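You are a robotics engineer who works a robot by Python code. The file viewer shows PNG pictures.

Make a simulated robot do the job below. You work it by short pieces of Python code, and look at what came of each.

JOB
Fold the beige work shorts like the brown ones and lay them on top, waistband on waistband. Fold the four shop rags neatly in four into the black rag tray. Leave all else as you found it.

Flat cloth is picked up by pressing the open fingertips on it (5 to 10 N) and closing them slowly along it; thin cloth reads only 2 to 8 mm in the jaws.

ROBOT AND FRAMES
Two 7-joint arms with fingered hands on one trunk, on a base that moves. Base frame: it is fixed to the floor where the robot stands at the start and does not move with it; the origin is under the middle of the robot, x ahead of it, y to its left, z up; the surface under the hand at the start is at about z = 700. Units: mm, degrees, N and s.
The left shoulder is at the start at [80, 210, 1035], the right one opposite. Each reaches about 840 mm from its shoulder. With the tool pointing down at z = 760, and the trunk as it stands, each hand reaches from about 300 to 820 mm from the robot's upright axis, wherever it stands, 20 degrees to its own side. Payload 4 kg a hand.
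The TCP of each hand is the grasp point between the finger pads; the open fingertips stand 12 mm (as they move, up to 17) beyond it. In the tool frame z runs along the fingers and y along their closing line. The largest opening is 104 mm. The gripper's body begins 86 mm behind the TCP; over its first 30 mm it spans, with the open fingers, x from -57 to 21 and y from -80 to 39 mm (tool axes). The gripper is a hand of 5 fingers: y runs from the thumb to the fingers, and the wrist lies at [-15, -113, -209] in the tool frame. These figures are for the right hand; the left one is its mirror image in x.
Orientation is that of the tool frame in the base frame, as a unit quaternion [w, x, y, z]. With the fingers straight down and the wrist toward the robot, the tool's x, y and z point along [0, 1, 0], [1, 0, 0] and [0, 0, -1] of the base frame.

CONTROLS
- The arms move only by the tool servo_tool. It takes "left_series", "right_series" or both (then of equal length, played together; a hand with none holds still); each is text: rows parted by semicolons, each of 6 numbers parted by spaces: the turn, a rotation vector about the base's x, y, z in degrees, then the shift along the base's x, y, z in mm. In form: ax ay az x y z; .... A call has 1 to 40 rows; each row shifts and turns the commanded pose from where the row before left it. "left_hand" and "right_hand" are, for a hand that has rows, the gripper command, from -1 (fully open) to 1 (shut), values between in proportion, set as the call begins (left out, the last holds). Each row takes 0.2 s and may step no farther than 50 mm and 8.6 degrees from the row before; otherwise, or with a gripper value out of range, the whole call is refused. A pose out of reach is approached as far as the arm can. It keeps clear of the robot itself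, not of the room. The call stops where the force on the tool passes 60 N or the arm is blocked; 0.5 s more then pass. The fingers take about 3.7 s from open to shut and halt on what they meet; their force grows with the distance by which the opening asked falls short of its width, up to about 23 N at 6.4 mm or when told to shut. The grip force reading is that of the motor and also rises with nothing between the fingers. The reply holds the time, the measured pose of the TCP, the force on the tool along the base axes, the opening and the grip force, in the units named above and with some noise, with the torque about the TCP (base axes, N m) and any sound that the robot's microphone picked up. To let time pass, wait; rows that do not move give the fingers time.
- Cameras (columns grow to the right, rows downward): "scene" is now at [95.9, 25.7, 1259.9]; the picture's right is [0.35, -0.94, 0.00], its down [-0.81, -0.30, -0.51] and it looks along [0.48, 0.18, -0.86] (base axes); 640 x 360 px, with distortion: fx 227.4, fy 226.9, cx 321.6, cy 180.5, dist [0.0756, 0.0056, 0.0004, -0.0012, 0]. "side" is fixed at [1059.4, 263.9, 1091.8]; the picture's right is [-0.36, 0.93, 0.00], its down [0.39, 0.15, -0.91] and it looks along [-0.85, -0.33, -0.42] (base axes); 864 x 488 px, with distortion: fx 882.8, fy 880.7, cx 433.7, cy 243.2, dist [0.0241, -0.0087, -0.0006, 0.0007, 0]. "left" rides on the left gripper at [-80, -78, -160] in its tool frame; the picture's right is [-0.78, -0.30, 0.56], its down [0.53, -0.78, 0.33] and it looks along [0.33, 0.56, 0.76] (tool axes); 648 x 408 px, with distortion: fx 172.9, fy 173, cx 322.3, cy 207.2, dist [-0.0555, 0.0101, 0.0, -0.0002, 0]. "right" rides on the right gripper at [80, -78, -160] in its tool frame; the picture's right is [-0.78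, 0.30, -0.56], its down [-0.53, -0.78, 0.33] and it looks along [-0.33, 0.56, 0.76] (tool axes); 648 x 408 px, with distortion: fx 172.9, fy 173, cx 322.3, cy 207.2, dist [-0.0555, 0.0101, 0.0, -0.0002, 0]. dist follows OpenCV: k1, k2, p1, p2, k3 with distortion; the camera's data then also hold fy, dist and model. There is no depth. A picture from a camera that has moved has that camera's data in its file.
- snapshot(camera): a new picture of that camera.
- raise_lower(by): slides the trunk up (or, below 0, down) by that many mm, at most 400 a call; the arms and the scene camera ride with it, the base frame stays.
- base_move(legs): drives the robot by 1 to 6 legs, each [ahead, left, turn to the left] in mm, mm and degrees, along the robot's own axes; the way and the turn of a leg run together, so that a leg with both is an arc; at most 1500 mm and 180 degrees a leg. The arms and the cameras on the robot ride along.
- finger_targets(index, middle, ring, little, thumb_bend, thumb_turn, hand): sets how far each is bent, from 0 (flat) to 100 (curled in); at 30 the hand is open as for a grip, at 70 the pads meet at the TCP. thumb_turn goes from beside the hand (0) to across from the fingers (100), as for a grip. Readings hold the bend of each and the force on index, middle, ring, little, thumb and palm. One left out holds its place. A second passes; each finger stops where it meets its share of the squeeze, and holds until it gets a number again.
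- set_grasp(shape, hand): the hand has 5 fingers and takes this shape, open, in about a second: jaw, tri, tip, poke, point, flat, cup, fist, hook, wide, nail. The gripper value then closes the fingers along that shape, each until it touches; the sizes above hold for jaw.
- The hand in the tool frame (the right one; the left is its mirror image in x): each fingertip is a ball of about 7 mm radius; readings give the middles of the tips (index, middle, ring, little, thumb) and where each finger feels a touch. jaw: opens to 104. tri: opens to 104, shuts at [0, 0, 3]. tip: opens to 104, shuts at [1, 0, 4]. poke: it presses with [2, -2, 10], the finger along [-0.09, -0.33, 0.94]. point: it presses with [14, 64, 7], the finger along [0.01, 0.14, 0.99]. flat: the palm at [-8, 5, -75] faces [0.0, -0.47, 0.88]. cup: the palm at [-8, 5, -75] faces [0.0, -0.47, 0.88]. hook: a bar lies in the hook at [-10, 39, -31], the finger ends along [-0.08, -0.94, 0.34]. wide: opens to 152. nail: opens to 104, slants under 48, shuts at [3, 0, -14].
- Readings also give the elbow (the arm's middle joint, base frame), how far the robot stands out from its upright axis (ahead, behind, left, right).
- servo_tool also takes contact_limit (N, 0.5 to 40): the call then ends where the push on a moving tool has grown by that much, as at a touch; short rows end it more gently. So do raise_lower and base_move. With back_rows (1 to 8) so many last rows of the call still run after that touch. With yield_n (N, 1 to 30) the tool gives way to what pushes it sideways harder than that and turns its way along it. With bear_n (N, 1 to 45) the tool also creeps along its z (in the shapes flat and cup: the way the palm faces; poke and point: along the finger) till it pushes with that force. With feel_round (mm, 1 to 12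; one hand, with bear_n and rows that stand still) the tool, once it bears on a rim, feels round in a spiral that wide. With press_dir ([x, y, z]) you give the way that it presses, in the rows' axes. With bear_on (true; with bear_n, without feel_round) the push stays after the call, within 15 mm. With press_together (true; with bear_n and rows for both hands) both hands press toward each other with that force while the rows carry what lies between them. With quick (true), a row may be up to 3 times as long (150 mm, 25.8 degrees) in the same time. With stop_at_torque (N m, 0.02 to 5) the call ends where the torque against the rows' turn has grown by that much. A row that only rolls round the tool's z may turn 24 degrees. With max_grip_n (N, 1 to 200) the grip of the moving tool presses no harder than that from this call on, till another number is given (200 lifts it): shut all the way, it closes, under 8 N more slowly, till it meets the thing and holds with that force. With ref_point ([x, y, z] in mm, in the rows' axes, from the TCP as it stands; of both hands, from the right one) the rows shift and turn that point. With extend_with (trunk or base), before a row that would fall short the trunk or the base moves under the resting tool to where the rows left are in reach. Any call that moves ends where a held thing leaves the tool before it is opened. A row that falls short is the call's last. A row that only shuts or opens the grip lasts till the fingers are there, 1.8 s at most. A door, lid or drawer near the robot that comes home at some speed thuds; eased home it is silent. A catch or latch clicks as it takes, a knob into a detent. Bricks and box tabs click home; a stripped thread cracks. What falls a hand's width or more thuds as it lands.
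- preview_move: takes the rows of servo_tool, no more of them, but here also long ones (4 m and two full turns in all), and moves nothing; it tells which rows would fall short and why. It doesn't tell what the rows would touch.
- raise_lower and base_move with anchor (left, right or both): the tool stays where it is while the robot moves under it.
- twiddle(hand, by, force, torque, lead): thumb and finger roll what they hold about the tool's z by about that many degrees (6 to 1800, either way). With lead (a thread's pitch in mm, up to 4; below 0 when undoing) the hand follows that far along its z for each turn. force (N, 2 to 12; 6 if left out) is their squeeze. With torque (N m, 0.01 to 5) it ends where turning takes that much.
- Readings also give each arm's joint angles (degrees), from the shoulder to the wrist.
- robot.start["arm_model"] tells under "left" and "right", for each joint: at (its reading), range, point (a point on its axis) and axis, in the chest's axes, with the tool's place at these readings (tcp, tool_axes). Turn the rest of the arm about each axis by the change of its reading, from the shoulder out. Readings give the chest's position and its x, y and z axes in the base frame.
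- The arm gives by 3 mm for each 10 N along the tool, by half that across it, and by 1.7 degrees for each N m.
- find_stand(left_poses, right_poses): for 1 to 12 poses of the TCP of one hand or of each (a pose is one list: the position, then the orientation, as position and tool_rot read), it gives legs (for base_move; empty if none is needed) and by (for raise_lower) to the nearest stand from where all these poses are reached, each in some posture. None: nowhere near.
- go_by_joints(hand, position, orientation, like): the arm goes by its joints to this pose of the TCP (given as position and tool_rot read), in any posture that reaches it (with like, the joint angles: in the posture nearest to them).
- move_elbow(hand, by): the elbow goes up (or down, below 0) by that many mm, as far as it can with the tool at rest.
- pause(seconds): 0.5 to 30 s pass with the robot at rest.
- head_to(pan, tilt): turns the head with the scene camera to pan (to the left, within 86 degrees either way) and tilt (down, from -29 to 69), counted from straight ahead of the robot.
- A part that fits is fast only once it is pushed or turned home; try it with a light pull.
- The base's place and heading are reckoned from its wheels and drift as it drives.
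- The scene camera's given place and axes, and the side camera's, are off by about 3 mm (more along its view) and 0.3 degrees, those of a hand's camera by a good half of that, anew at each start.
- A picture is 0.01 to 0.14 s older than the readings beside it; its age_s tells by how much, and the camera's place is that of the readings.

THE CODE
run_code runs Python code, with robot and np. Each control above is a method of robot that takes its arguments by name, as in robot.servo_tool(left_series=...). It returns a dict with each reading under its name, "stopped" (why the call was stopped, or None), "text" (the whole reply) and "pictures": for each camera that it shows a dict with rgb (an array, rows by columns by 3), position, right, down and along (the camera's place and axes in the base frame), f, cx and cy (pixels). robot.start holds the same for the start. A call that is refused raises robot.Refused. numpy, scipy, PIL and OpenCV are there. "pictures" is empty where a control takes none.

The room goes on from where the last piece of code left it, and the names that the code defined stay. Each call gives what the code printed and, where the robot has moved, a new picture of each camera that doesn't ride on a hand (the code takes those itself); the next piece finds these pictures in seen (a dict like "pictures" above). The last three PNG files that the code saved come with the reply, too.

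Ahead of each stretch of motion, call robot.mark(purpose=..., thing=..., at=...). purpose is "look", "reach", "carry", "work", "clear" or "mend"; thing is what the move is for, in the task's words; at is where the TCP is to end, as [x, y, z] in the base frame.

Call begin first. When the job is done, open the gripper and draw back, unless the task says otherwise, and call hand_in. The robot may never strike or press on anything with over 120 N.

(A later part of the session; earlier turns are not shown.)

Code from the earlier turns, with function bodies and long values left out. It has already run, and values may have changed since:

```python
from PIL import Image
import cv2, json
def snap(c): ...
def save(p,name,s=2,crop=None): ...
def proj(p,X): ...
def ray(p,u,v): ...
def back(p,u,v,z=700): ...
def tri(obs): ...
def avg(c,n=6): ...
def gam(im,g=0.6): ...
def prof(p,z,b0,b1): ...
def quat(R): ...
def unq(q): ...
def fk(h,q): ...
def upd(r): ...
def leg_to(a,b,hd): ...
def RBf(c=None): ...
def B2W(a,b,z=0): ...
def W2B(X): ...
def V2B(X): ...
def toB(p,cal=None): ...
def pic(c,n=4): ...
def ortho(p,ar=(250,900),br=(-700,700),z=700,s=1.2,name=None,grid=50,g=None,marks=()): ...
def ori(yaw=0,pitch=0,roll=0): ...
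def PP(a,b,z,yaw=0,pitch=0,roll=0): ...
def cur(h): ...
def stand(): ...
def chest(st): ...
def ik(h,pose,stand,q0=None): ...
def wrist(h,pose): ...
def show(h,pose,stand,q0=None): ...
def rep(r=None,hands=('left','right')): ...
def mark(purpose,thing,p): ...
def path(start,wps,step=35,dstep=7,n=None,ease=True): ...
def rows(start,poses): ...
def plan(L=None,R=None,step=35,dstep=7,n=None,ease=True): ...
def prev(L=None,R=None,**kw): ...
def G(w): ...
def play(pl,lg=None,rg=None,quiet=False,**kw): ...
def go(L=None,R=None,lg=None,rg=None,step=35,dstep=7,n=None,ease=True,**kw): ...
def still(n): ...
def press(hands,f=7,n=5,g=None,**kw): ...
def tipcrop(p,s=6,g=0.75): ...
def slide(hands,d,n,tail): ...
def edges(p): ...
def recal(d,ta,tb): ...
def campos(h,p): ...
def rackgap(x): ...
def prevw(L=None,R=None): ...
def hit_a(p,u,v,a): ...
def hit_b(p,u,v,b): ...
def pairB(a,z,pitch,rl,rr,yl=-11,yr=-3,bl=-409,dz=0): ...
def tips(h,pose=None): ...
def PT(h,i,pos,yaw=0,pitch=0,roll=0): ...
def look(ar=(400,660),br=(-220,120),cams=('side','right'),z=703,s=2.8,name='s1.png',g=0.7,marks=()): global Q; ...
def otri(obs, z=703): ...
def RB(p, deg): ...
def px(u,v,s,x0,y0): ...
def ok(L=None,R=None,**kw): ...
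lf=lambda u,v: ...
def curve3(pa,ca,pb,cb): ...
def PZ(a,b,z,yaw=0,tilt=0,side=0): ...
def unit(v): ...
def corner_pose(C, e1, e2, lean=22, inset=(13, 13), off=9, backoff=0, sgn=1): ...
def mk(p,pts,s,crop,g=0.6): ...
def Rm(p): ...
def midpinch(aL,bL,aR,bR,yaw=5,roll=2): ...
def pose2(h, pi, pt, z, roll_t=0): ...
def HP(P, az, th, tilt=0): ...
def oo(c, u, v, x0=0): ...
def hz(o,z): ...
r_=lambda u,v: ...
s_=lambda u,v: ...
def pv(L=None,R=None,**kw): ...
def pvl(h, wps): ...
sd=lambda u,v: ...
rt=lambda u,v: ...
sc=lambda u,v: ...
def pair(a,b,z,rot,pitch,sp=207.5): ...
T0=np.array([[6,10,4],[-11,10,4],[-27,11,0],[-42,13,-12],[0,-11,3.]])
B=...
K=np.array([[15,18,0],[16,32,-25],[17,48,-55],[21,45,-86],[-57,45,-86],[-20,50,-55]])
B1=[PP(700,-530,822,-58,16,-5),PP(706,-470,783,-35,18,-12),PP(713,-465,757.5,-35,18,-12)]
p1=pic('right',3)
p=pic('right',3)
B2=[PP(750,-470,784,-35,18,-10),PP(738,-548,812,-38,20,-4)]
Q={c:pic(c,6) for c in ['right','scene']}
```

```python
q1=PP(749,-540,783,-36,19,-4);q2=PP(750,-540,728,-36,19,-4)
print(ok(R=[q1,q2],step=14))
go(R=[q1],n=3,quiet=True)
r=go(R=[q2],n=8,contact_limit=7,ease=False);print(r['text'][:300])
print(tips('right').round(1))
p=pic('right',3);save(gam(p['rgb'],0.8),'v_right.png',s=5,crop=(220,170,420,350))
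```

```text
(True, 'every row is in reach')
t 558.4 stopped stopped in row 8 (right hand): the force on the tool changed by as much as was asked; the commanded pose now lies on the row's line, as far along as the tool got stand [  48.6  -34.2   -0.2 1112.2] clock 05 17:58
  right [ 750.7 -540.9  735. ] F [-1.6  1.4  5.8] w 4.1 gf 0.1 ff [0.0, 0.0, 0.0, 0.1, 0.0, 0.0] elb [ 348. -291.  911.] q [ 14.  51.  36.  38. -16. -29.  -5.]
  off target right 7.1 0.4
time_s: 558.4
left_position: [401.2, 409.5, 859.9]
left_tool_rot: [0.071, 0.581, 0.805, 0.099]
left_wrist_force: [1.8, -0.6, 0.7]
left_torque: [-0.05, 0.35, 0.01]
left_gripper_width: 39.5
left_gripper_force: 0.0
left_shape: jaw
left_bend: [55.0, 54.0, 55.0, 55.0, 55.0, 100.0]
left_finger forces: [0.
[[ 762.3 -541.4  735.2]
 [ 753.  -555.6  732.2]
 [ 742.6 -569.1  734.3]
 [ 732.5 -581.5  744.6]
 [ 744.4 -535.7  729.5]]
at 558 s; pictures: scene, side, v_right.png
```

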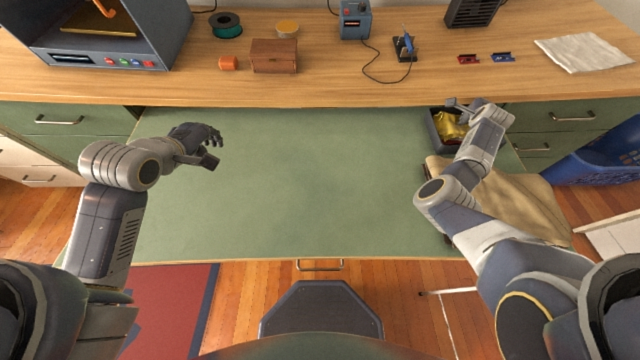

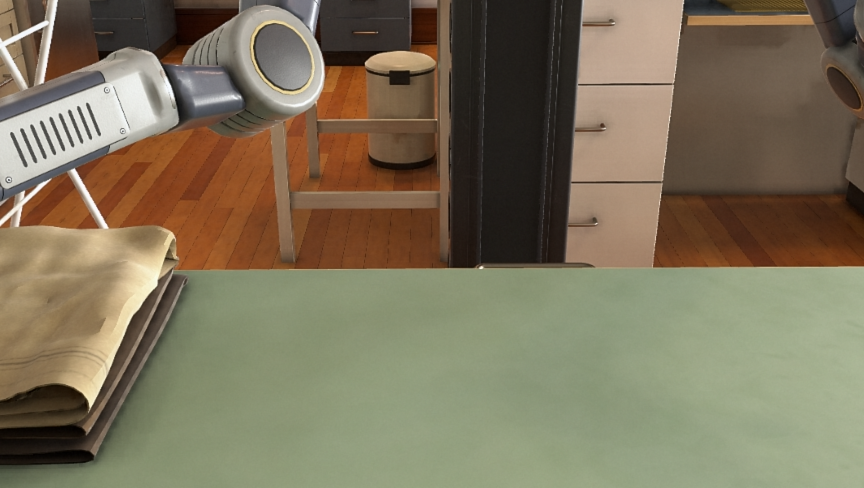

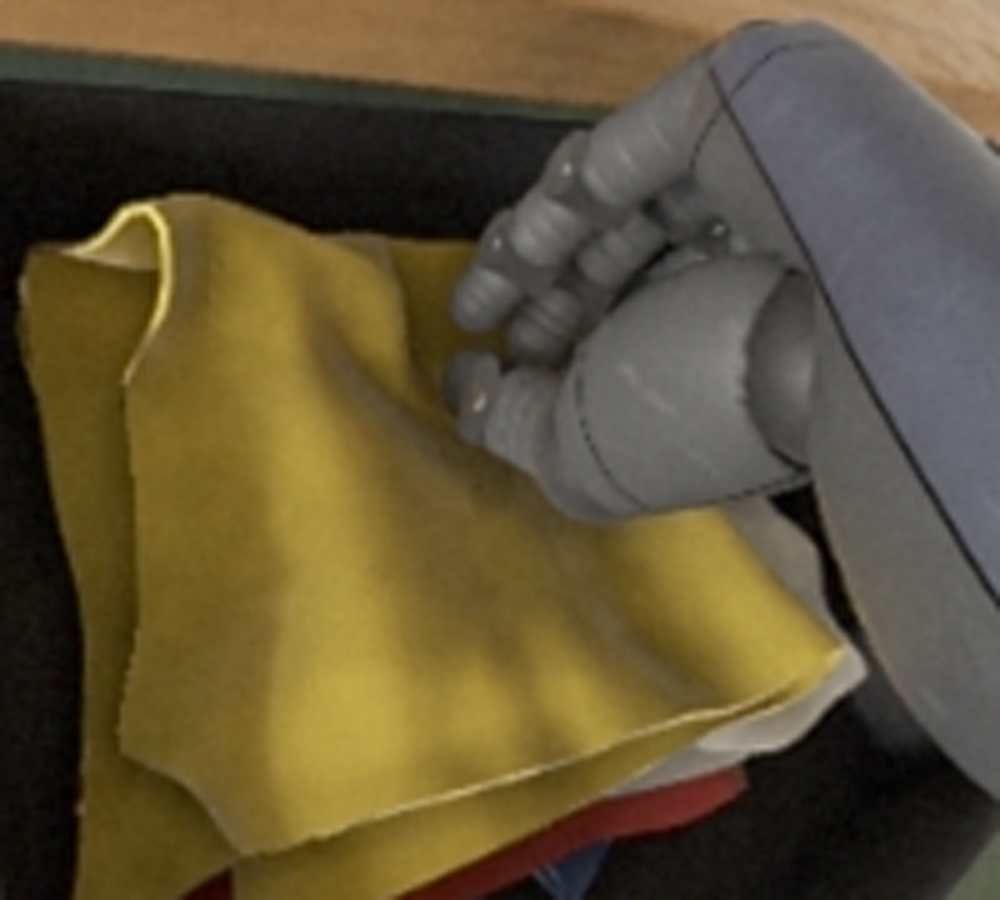

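```python
mark('clear','yellow shop rag',(690,-545,835))
go(R=[PP(749,-541,772,-36,19,-4),PP(730,-548,812,-38,19,-4),PP(690,-552,838,-45,16,-2)],step=16)
Q={c:pic(c,6) for c in ['right','scene']};QE=dict(Q)
save(gam(Q['right']['rgb'],0.8),'v_right.png',s=6,crop=(180,170,380,360))
Image.fromarray(np.hstack([ortho(Q['right'],ar=(610,850),br=(-670,-400),z=752,s=3.2,g=0.9),ortho(Q['scene'],ar=(610,850),br=(-670,-400),z=752,s=3.2,g=0.9)])).save('s1.png')
print(Q['right']['position'])
```

```text
t 561.0 stopped None stand [  48.5  -34.1   -0.2 1112.2] clock 05 17:58
  right [ 689.3 -551.7  835.5] F [-0.3 -0.2  0.2] w 3.5 gf 0.0 ff [0.1, 0.0, 0.1, 0.1, 0.0, 0.1] elb [ 348. -272.  908.] q [ 10.  50.  37.  65. -20. -57.   1.]
[ 646.4 -434.9  987. ]
at 561 s; pictures: scene, side, v_right.png, s1.png
```

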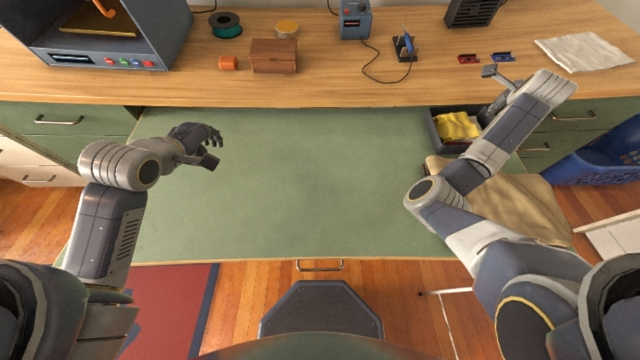

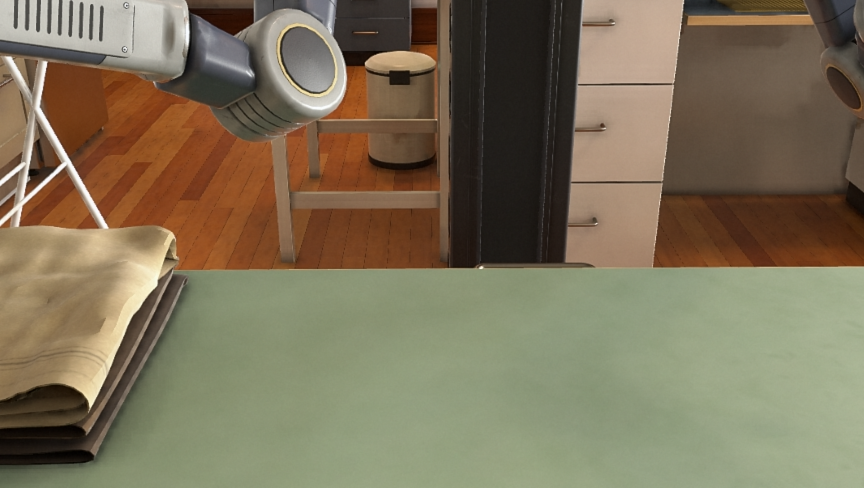

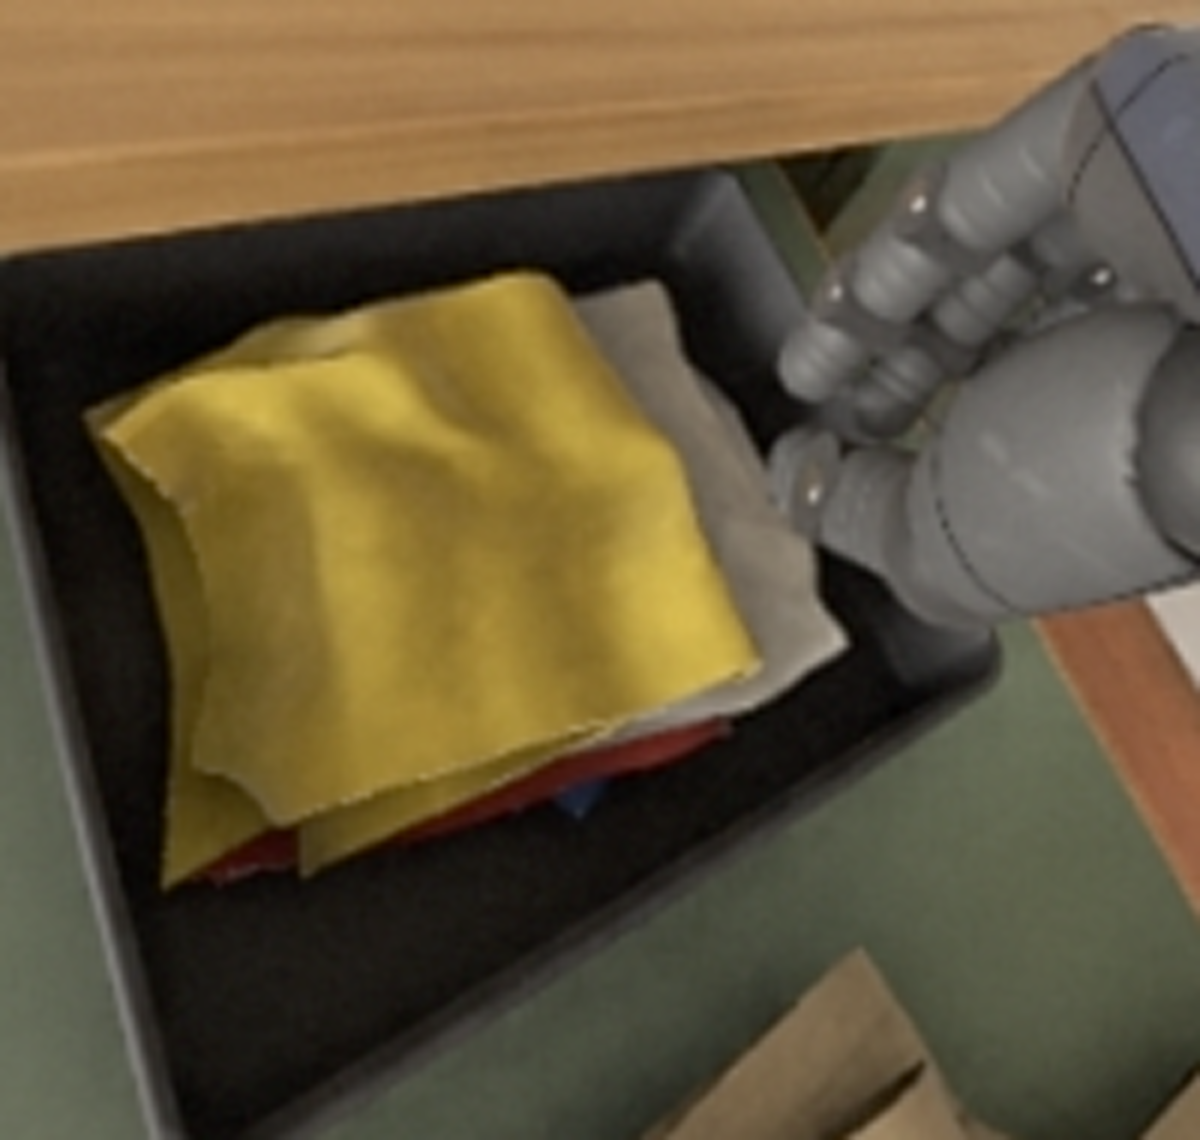

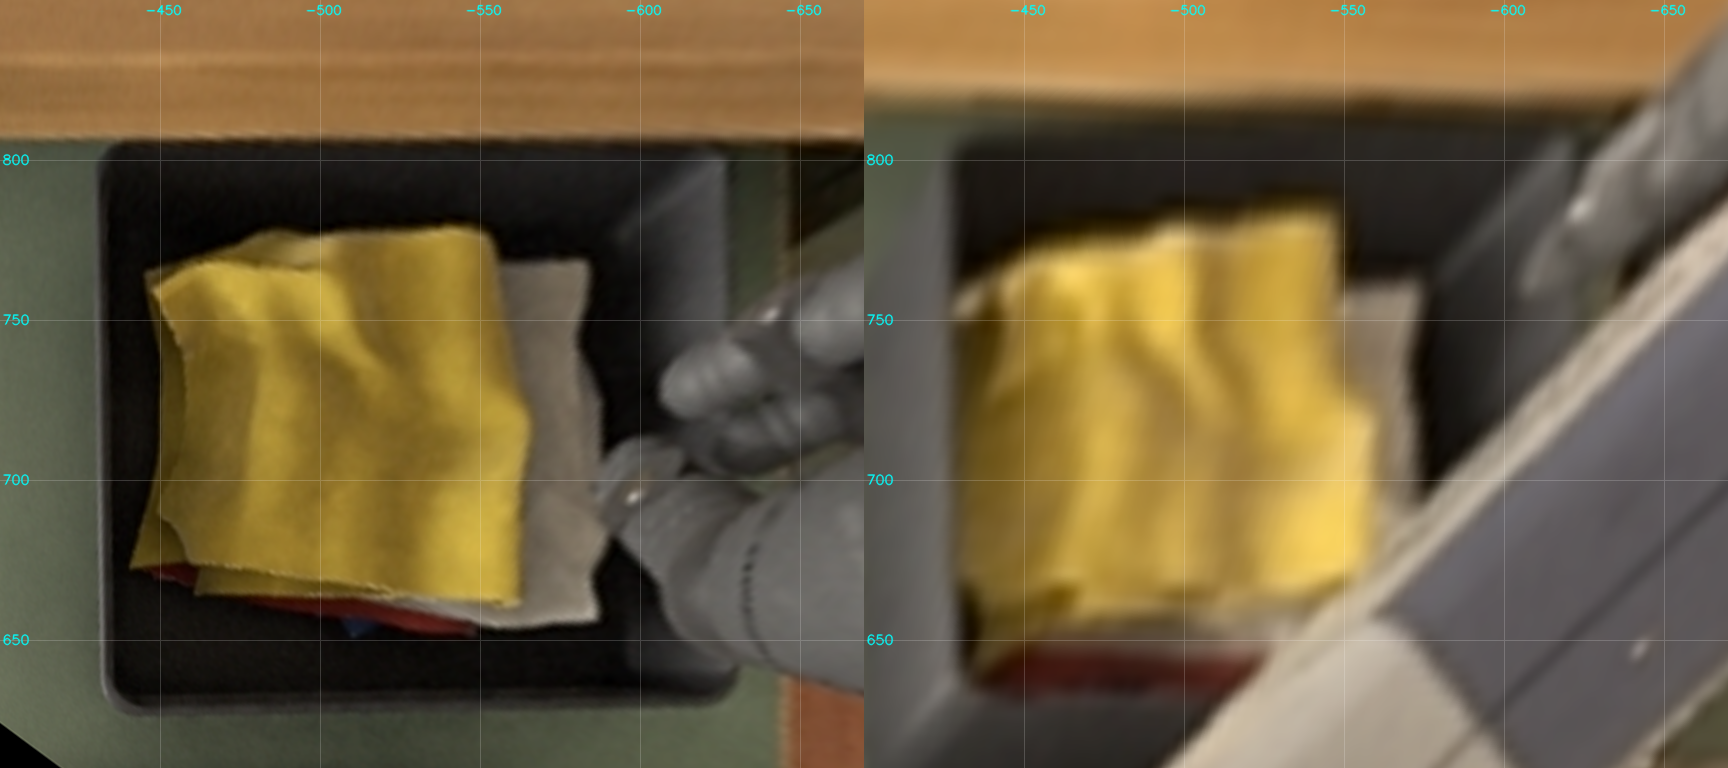

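```python
Rr=[PP(620,-420,872,-25,15,0),PP(520,-250,875,2,14,0)]
print(ok(R=Rr,step=35))
mark('clear','black rag tray',Rr[-1][0])
go(R=Rr,rg=G(70),step=35)
Q={c:pic(c,8) for c in ['right','scene','side','left']}
save(gam(Q['scene']['rgb'],0.85),'v_scene.png',s=2.5)
ortho(Q['scene'],ar=(260,880),br=(-760,-280),z=752,s=1.7,g=0.85,name='s1.png')
save(robot.start['pictures']['scene']['rgb'],'v_start.png',s=2.5)
```

```text
(True, 'every row is in reach')
t 564.0 stopped None stand [  48.5  -34.1   -0.2 1112.2] clock 05 17:59
  right [ 520.  -249.1  874.8] F [-0.9 -0.8  1.9] w 71.0 gf 0.2 ff [0.0, 0.0, 0.0, 0.0, 0.1, 0.1] elb [ 176. -219.  817.] q [-20.  14.  28. 126.   3. -87. -11.]
at 564 s; pictures: scene, side, v_scene.png, s1.png, v_start.png
```

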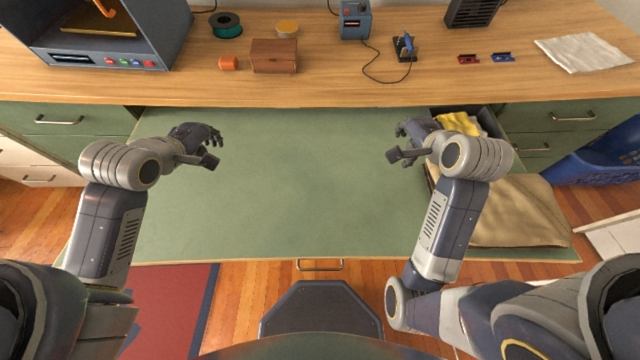

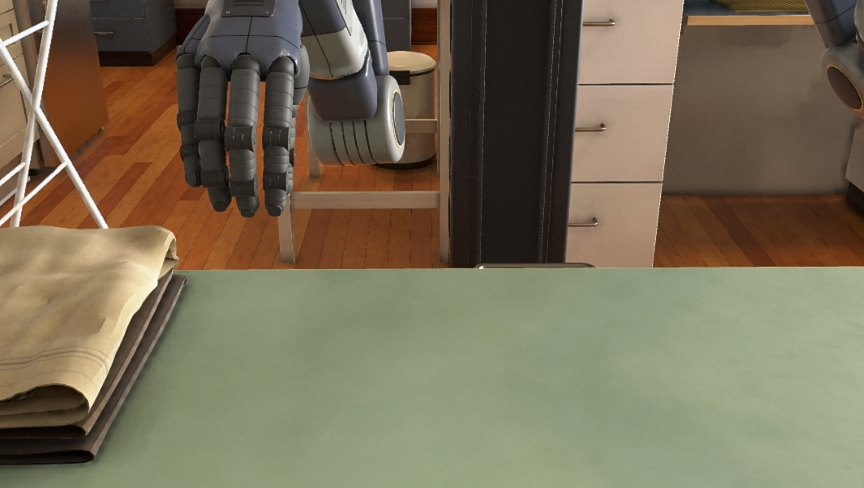

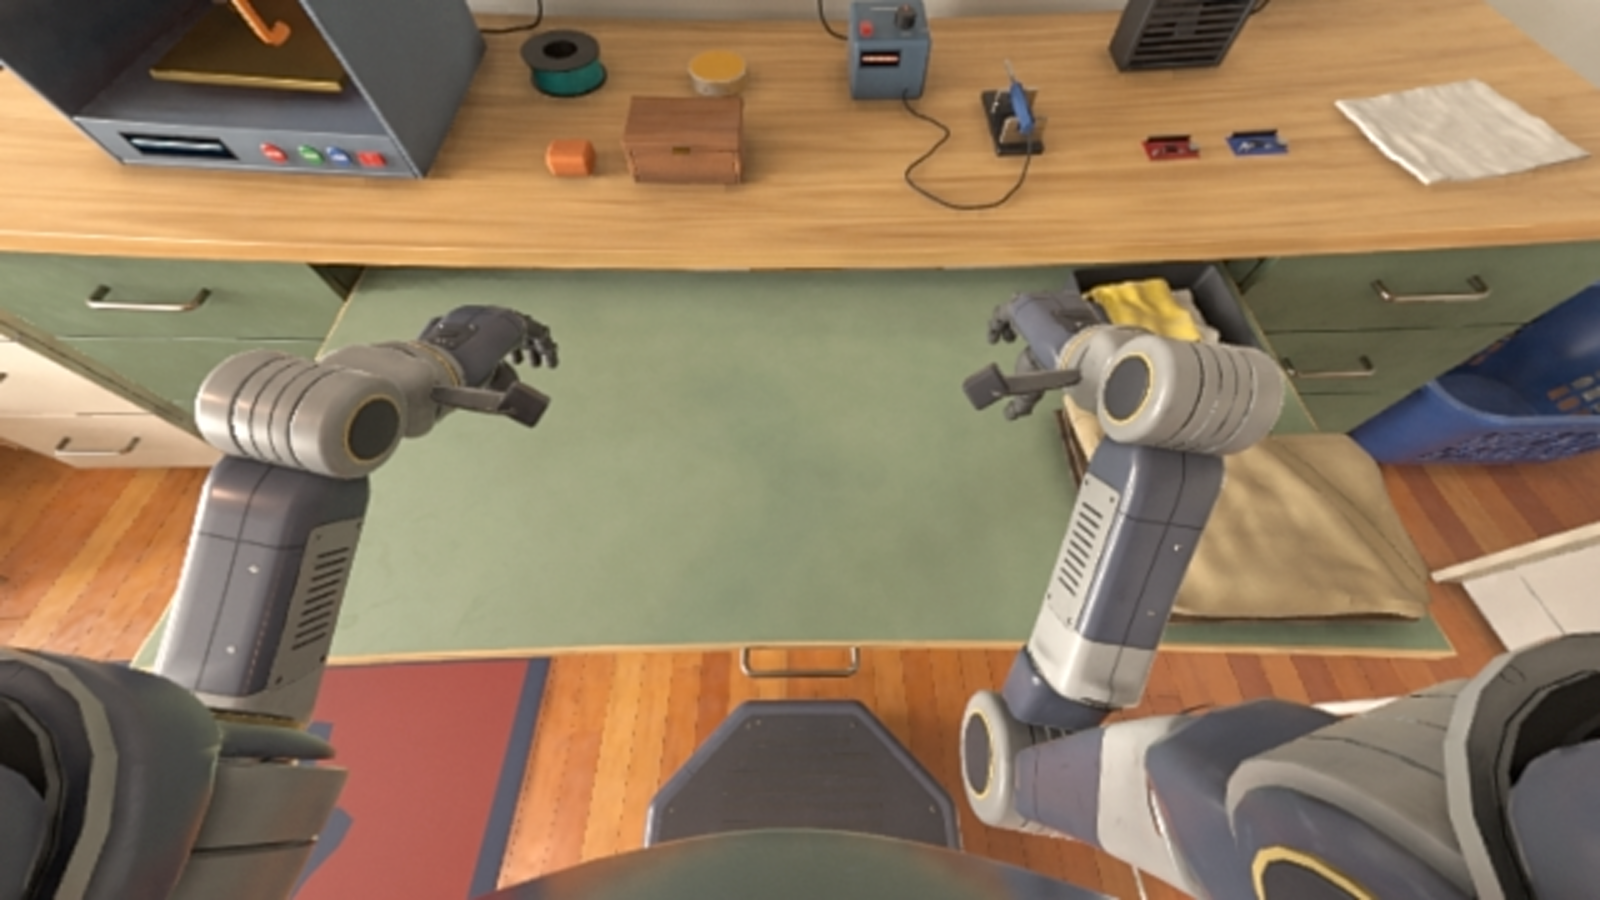

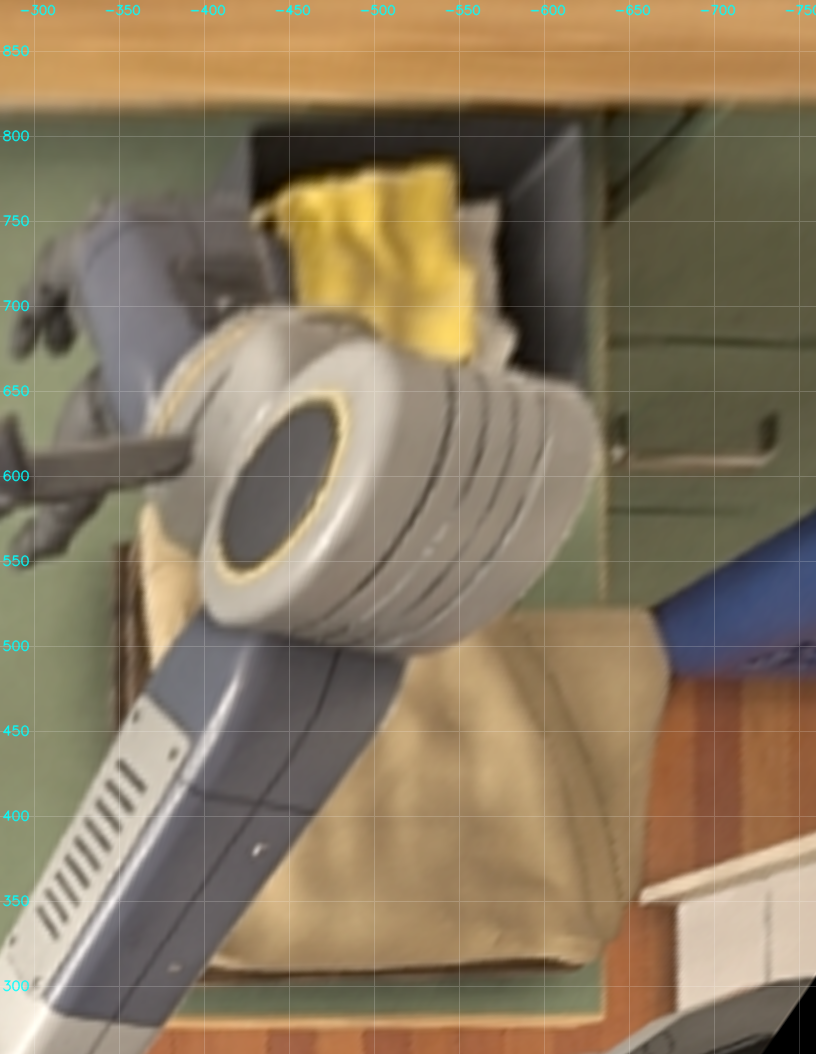

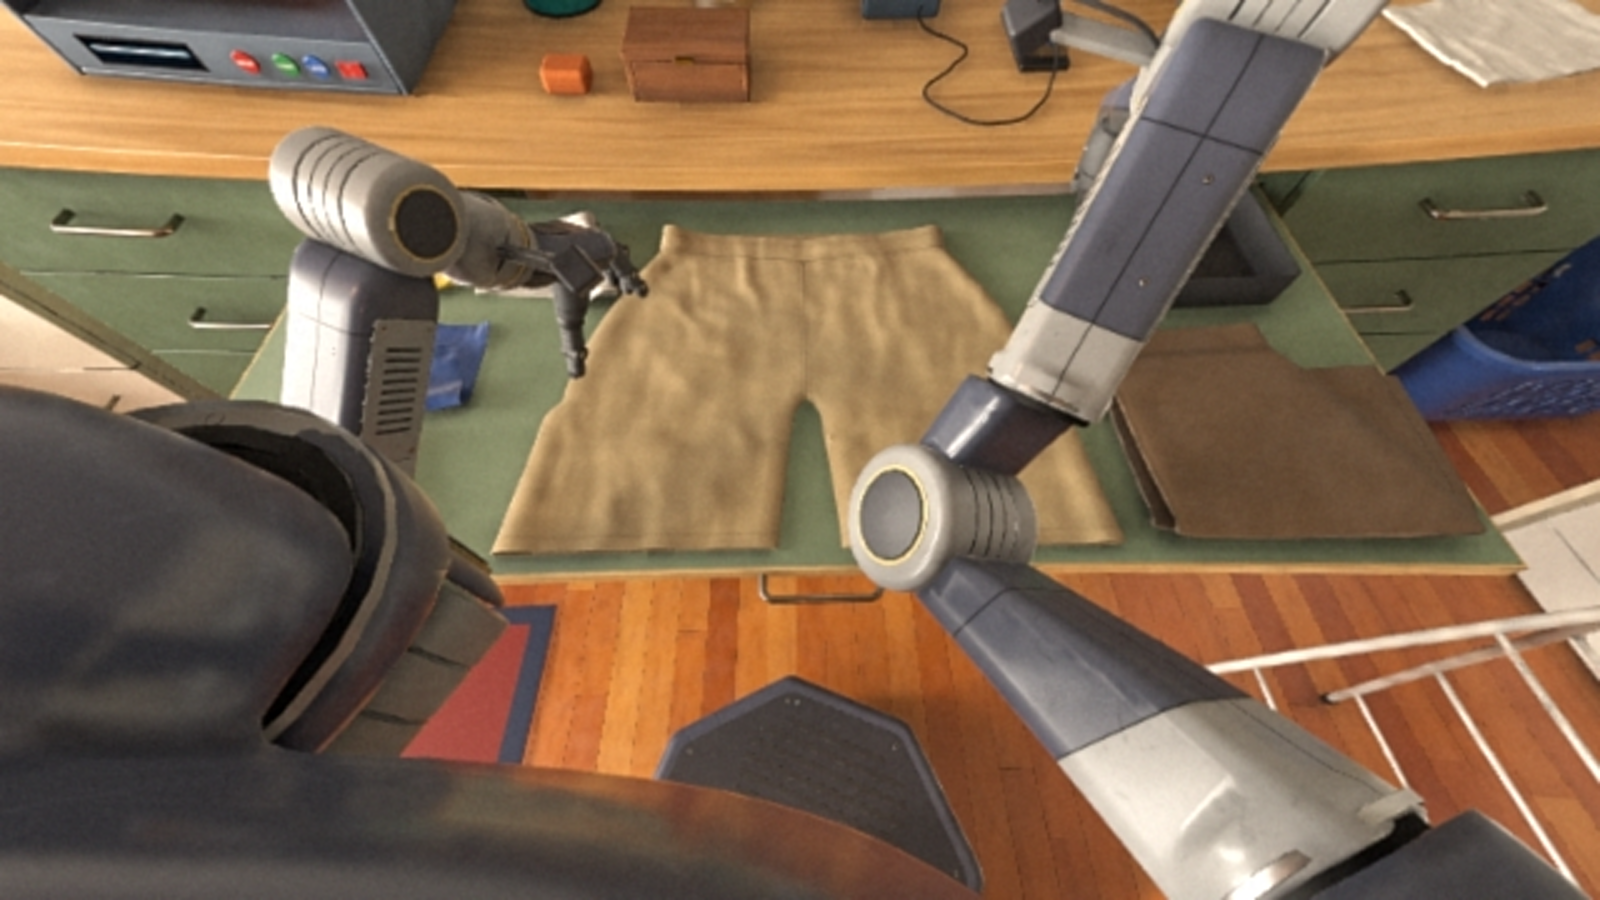

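Request:
hand_in()

```text
Handed in.
```

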